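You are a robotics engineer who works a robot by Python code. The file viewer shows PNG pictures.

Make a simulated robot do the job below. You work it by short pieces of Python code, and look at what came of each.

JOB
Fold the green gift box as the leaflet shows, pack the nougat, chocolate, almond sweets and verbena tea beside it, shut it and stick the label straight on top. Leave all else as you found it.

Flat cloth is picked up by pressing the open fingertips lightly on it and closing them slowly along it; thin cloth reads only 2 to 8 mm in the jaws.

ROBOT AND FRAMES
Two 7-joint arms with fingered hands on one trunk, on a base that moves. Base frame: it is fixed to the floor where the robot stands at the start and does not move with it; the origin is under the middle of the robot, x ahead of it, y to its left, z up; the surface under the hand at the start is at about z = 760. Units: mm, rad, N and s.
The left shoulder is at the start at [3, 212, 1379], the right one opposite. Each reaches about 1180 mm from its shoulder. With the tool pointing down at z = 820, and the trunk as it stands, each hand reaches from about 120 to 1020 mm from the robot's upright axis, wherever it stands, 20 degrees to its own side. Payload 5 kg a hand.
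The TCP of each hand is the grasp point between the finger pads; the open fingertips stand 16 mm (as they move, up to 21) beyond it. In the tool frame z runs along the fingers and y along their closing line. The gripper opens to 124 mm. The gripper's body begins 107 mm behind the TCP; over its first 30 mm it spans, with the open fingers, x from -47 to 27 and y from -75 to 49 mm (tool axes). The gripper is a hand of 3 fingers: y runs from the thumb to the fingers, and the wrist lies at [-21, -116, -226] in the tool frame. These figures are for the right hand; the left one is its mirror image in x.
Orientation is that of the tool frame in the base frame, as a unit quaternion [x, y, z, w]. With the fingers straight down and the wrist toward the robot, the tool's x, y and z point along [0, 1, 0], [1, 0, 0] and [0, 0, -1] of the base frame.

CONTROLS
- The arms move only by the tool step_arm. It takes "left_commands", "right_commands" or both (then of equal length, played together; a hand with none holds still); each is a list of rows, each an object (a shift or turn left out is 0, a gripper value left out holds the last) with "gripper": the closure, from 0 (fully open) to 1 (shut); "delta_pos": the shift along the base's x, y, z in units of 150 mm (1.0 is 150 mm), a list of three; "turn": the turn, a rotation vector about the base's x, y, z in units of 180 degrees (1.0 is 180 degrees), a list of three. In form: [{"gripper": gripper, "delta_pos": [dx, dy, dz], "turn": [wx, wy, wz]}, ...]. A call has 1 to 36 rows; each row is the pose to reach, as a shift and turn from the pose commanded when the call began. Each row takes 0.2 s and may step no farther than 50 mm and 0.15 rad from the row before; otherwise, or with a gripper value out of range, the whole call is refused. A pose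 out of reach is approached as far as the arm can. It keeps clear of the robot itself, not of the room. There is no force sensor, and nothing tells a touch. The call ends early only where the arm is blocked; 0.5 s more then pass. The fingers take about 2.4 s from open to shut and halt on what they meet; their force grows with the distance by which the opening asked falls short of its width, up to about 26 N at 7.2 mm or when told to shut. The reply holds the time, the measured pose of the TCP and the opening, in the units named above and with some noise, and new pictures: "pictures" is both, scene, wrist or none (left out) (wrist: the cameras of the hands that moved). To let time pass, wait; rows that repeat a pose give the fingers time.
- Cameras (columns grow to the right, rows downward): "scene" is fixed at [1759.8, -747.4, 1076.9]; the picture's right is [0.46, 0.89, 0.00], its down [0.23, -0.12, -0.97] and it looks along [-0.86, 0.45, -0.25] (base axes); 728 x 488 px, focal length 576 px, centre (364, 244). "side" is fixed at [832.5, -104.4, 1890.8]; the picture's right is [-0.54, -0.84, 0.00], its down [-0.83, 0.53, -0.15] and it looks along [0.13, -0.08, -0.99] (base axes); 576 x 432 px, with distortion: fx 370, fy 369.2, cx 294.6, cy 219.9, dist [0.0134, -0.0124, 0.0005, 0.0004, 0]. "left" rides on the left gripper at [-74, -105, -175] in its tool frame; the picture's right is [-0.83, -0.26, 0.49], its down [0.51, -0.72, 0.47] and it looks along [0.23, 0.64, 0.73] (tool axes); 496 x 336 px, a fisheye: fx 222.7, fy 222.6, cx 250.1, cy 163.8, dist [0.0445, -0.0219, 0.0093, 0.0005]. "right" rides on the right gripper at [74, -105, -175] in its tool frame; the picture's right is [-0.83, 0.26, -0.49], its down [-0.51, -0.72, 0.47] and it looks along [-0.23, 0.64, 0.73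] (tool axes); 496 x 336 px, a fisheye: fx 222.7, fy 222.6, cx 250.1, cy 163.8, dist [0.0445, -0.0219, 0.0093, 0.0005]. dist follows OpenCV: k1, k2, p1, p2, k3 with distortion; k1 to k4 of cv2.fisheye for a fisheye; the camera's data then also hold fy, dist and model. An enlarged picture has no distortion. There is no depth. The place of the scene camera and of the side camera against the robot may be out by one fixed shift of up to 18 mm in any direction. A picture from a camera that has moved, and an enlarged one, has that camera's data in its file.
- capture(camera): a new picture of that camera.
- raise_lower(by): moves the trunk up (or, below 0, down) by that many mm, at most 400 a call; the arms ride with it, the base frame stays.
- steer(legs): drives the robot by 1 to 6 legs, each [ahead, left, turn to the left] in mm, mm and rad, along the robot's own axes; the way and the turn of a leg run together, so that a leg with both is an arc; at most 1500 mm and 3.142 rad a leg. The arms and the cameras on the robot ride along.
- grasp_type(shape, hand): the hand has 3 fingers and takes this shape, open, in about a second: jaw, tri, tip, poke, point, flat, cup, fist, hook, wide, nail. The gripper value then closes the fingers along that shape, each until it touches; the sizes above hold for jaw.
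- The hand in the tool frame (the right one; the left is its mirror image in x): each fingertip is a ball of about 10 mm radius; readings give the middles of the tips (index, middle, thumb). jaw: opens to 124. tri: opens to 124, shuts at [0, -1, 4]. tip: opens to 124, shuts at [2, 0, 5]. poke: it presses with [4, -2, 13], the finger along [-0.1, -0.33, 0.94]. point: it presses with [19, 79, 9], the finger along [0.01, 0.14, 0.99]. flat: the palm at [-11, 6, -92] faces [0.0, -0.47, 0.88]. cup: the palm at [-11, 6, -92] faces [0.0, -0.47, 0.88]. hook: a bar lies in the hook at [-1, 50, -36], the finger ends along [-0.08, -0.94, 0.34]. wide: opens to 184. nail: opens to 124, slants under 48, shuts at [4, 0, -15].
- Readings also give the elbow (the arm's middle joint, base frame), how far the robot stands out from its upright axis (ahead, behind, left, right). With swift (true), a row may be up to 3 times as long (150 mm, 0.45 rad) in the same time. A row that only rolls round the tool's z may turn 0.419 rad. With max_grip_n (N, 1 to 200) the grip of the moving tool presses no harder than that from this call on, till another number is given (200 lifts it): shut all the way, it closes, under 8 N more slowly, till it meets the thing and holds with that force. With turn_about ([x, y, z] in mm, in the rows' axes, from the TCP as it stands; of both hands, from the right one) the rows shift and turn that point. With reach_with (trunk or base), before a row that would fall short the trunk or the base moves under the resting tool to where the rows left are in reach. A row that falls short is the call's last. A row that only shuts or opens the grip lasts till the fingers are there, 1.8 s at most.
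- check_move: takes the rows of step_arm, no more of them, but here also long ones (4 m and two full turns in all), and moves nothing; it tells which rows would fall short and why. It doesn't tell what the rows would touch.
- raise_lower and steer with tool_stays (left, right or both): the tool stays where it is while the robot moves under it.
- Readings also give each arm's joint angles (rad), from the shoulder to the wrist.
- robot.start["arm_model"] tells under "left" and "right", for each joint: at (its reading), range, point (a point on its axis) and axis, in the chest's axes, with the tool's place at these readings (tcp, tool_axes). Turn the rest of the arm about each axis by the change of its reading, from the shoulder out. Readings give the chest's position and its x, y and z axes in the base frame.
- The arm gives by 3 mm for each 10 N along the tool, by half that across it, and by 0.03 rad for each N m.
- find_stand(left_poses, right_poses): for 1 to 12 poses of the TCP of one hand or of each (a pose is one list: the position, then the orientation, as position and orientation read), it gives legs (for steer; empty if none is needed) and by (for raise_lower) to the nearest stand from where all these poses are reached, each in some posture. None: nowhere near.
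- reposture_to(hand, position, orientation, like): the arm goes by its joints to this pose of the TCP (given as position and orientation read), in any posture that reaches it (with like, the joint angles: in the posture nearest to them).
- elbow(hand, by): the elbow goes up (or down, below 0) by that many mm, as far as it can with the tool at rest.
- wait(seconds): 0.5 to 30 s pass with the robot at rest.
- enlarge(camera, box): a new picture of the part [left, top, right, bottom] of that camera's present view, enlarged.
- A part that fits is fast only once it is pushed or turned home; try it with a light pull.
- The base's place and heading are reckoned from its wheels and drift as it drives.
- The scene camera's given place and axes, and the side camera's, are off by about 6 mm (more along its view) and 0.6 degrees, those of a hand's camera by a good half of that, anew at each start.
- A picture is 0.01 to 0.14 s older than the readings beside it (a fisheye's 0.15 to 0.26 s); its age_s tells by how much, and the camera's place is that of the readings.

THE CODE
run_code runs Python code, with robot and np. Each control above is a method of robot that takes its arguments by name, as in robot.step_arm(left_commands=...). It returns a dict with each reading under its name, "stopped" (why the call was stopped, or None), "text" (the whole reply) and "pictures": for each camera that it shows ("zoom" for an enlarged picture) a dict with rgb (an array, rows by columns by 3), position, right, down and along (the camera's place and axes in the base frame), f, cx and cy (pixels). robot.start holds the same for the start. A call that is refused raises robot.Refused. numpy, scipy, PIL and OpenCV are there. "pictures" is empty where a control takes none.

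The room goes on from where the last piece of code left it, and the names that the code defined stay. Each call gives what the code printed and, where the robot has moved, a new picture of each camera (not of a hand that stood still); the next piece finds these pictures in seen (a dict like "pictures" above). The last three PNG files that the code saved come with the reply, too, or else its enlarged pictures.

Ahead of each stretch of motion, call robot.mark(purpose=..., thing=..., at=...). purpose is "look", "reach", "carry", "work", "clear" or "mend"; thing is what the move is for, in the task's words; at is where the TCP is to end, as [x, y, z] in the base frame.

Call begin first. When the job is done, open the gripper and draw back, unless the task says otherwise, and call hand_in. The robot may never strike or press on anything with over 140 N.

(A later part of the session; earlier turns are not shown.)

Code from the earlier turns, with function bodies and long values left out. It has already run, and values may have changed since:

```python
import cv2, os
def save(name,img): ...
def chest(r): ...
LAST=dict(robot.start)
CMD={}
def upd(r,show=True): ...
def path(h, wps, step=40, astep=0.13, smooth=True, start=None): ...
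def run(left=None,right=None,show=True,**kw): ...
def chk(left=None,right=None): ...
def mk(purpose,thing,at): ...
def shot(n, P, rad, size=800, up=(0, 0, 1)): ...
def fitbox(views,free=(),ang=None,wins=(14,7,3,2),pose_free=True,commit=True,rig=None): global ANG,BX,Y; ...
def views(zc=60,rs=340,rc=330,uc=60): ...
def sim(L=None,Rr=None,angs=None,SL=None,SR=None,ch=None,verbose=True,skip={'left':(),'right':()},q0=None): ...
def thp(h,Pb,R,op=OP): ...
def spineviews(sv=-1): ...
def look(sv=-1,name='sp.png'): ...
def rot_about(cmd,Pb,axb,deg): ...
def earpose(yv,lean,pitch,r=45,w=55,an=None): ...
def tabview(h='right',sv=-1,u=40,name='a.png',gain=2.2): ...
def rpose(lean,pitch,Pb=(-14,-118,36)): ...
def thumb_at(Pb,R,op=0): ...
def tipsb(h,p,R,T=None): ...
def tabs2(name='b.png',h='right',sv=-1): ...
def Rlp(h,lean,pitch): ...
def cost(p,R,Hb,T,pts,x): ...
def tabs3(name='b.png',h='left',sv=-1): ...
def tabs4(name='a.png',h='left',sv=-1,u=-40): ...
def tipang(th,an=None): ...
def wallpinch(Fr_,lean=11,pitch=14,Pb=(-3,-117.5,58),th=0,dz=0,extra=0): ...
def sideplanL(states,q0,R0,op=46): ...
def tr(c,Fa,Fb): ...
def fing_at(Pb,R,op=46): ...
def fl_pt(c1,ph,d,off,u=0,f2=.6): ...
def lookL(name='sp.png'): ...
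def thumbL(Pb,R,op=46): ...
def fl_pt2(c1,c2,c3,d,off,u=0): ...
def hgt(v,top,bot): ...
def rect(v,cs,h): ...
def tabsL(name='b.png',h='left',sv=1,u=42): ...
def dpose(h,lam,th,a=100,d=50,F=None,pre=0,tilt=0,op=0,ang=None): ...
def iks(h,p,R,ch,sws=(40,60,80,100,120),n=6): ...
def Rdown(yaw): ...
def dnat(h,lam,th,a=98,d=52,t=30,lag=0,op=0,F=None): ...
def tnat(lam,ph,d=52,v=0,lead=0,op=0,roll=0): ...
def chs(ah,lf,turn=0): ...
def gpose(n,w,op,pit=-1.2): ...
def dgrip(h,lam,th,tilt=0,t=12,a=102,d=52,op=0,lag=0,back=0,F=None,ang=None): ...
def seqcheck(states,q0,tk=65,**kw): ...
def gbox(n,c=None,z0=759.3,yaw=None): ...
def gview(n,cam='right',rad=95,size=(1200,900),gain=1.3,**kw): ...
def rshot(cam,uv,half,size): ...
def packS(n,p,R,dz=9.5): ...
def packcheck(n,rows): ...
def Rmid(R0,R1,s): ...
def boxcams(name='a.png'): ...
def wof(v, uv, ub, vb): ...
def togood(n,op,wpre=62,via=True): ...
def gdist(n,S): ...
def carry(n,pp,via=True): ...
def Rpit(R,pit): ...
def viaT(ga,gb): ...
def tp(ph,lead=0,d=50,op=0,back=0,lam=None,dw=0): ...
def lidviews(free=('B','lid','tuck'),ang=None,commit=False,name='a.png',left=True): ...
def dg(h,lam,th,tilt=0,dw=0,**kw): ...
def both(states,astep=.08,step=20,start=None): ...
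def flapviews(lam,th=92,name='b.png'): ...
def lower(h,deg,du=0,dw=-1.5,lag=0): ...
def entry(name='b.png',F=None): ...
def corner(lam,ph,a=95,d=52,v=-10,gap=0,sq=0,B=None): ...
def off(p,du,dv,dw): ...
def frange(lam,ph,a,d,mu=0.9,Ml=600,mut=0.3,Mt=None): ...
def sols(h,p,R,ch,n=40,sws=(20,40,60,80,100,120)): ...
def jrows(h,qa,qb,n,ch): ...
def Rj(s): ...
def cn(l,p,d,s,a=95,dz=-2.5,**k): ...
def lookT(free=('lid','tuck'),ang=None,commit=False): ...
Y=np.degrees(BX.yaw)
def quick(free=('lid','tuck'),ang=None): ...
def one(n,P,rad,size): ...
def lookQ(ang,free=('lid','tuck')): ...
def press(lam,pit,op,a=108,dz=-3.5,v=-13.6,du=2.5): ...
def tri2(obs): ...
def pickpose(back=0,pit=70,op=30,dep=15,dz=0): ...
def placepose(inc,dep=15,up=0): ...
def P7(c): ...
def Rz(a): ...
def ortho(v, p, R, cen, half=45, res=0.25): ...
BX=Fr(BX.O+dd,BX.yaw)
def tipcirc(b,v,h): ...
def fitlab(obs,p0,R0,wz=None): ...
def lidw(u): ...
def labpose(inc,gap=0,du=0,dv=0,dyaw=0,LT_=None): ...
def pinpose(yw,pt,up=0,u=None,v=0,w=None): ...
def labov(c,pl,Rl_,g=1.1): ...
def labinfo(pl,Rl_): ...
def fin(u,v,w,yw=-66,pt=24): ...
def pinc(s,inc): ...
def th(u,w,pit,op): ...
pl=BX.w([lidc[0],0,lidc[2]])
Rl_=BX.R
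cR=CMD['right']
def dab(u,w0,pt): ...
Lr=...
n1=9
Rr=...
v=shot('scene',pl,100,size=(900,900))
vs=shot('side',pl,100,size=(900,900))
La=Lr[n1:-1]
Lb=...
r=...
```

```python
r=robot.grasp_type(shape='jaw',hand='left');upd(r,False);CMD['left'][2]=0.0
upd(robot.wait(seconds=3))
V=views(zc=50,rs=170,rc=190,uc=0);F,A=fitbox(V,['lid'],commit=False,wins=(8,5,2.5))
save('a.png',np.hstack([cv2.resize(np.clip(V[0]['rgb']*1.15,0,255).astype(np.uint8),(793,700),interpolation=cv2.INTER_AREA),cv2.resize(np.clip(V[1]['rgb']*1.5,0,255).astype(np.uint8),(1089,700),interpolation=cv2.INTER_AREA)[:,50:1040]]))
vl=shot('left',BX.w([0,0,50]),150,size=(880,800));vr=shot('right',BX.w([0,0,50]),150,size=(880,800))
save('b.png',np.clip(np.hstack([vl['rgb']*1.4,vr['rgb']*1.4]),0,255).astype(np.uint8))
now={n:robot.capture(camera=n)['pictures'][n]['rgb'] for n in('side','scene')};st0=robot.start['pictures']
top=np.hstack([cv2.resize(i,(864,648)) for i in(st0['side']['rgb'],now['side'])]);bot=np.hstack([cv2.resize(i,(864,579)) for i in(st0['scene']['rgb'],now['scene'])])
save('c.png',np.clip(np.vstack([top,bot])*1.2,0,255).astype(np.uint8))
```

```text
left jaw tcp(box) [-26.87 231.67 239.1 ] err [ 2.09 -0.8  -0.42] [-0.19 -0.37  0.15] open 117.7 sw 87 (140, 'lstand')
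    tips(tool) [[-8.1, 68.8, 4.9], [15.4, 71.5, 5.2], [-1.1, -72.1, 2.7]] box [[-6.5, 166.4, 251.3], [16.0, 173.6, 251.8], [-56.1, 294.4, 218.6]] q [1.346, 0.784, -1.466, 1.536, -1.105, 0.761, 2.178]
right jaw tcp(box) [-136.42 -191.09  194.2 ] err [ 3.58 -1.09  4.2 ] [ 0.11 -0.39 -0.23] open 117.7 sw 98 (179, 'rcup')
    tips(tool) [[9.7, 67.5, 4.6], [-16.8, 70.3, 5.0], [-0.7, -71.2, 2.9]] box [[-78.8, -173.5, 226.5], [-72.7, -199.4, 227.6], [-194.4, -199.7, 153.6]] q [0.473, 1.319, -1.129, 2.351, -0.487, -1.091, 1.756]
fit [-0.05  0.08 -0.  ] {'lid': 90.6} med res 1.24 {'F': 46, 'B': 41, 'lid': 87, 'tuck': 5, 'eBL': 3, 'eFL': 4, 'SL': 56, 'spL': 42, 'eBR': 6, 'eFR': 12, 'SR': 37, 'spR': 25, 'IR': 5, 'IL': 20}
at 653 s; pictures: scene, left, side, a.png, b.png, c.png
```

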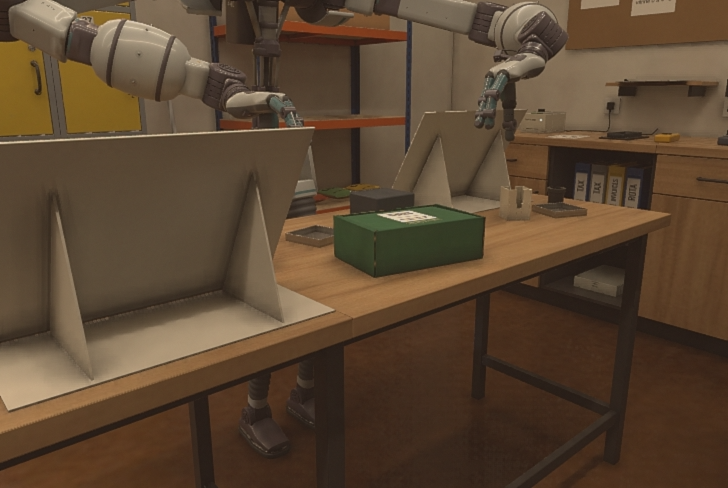

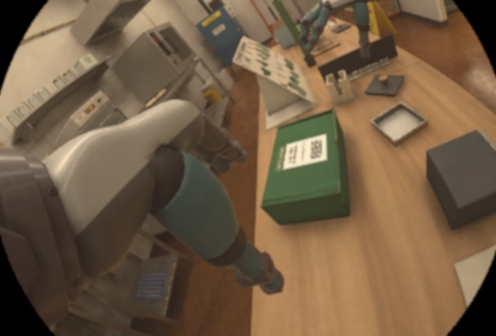

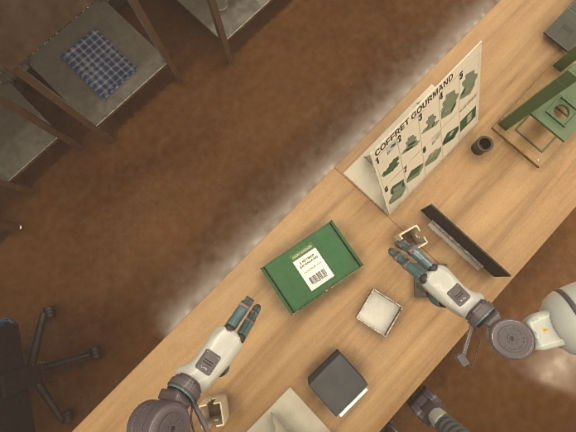

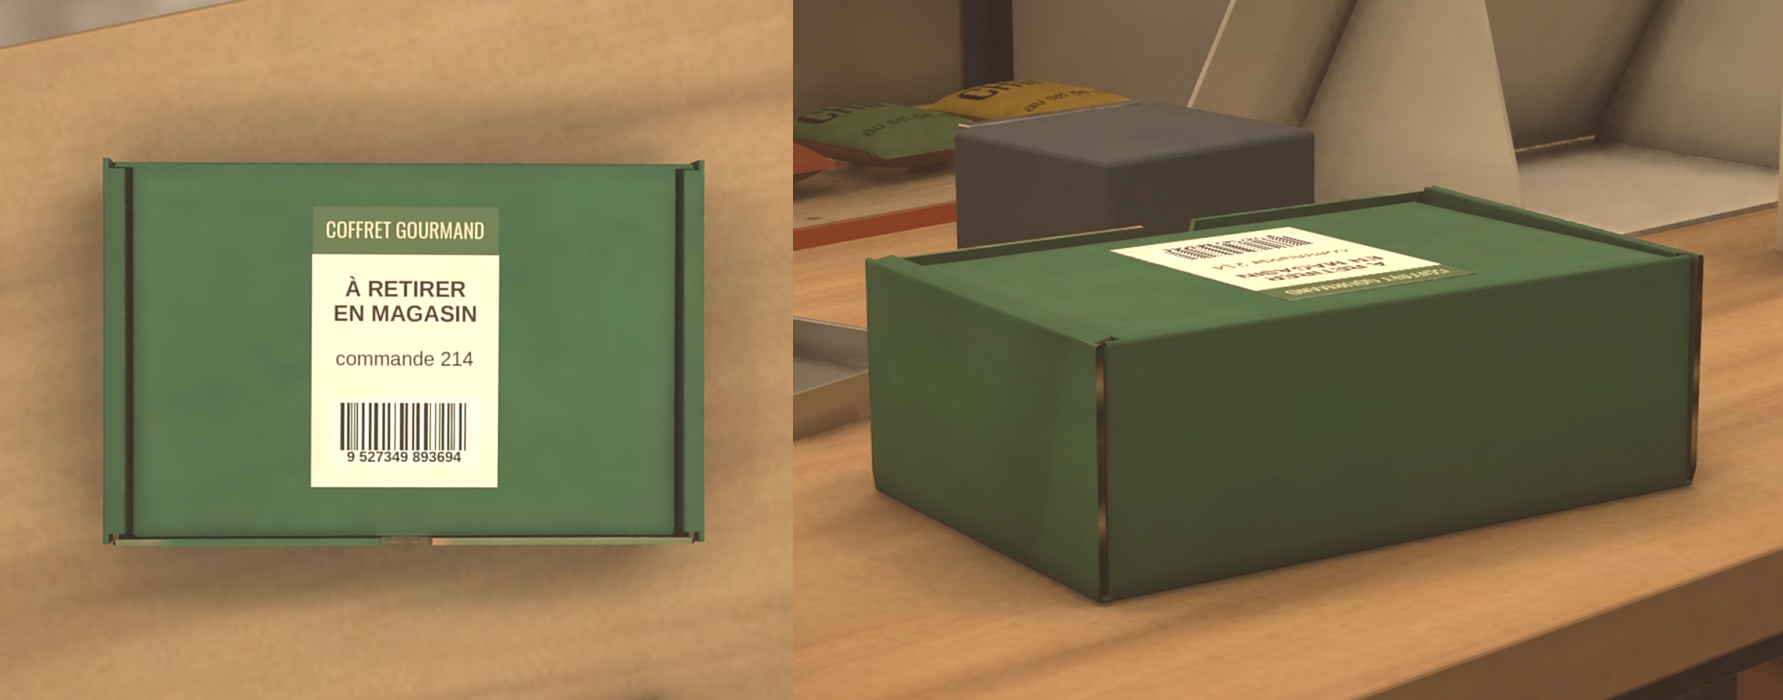

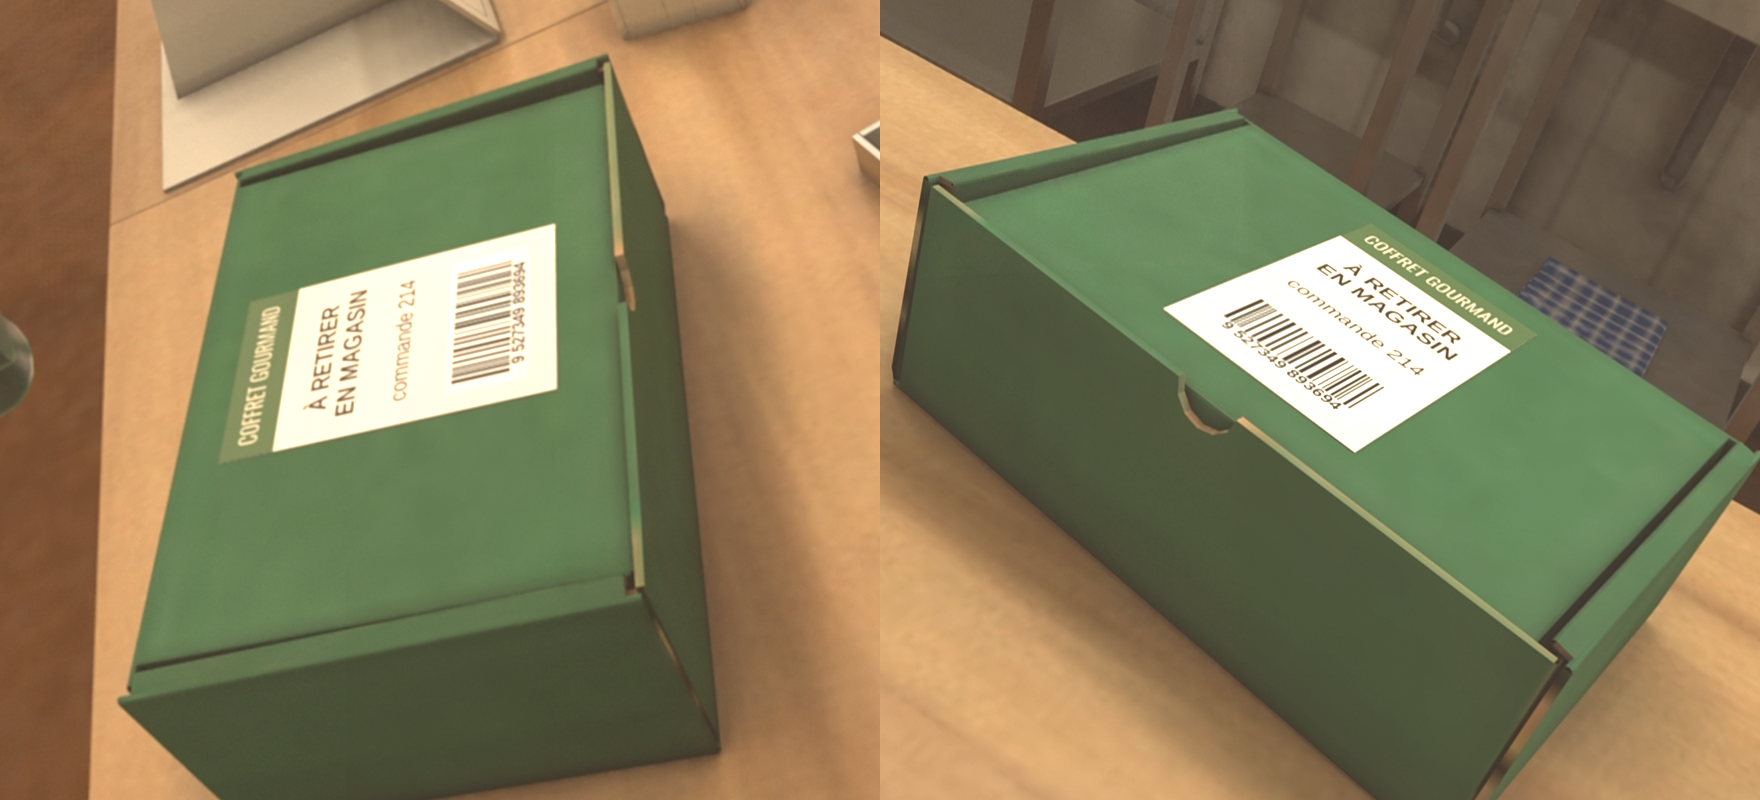

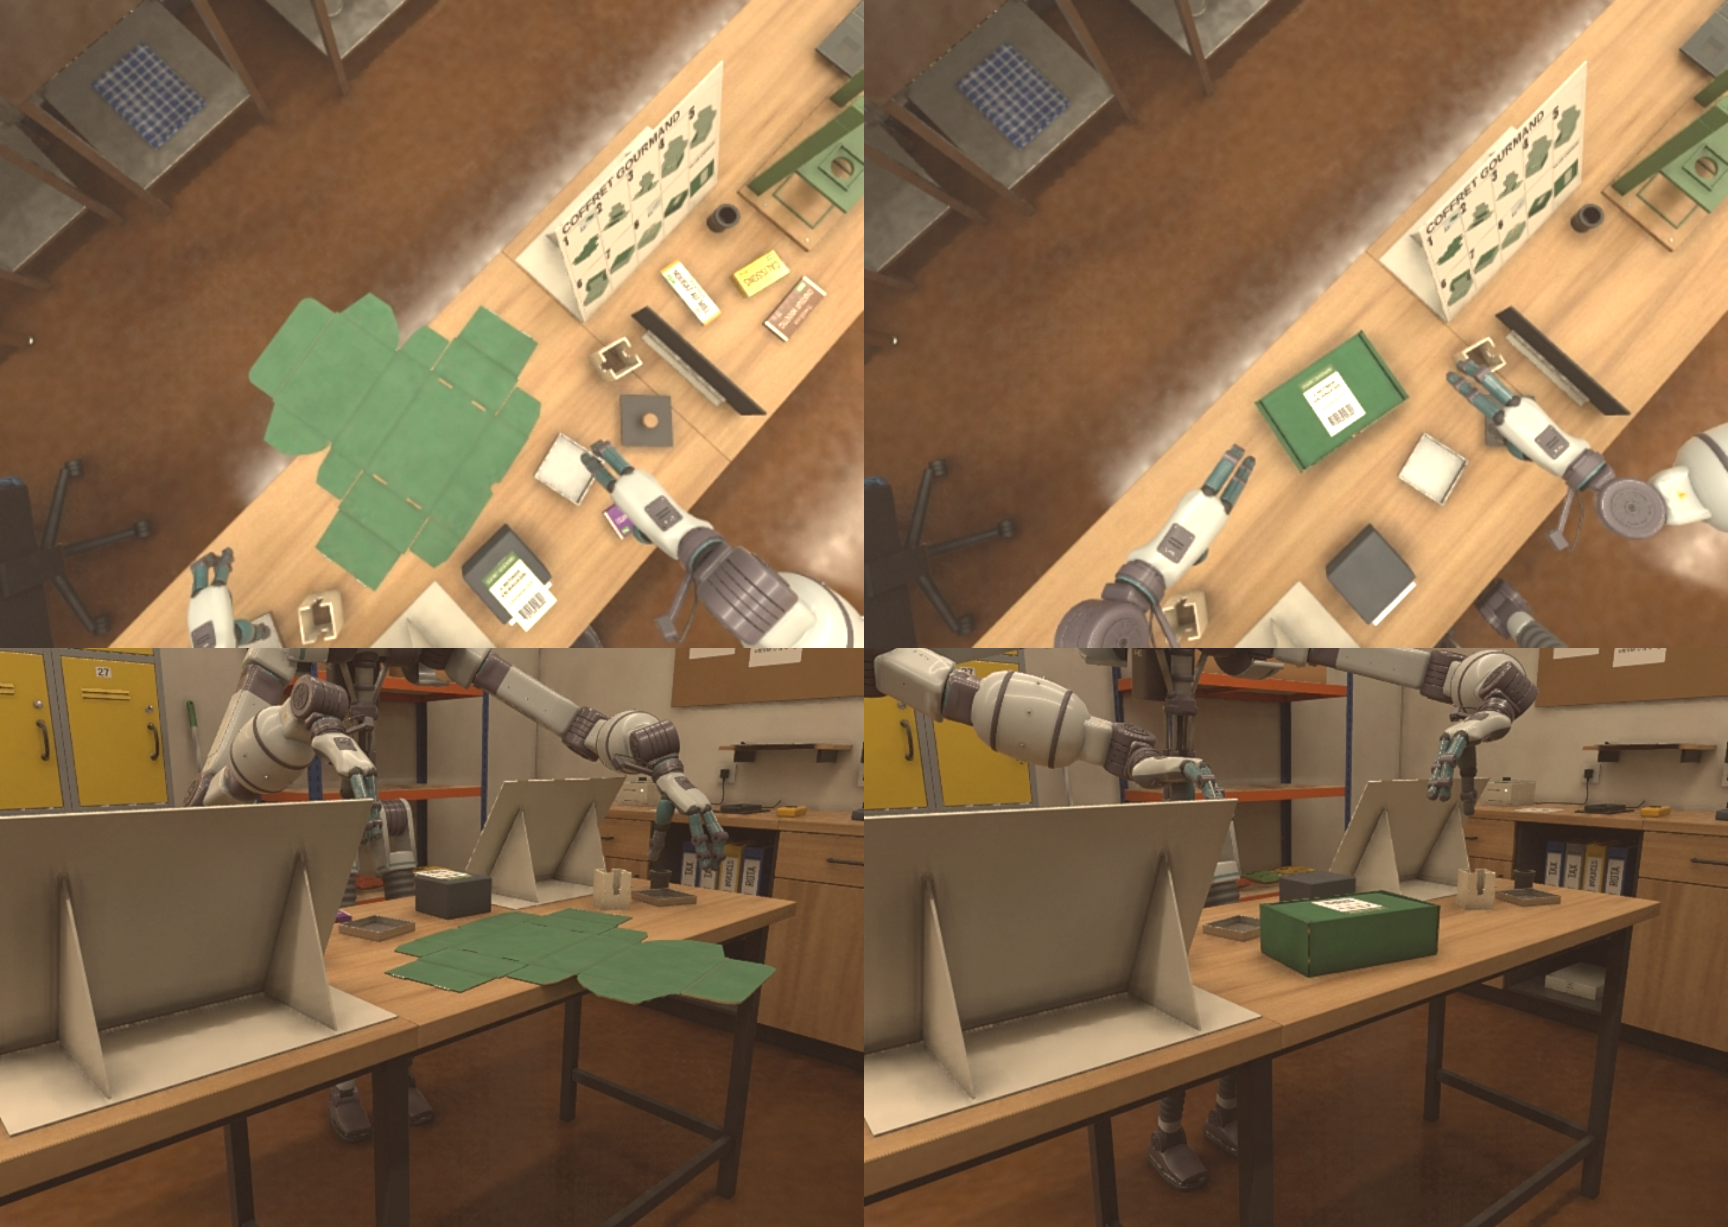

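Request:
hand_in()

```text
Handed in.
```

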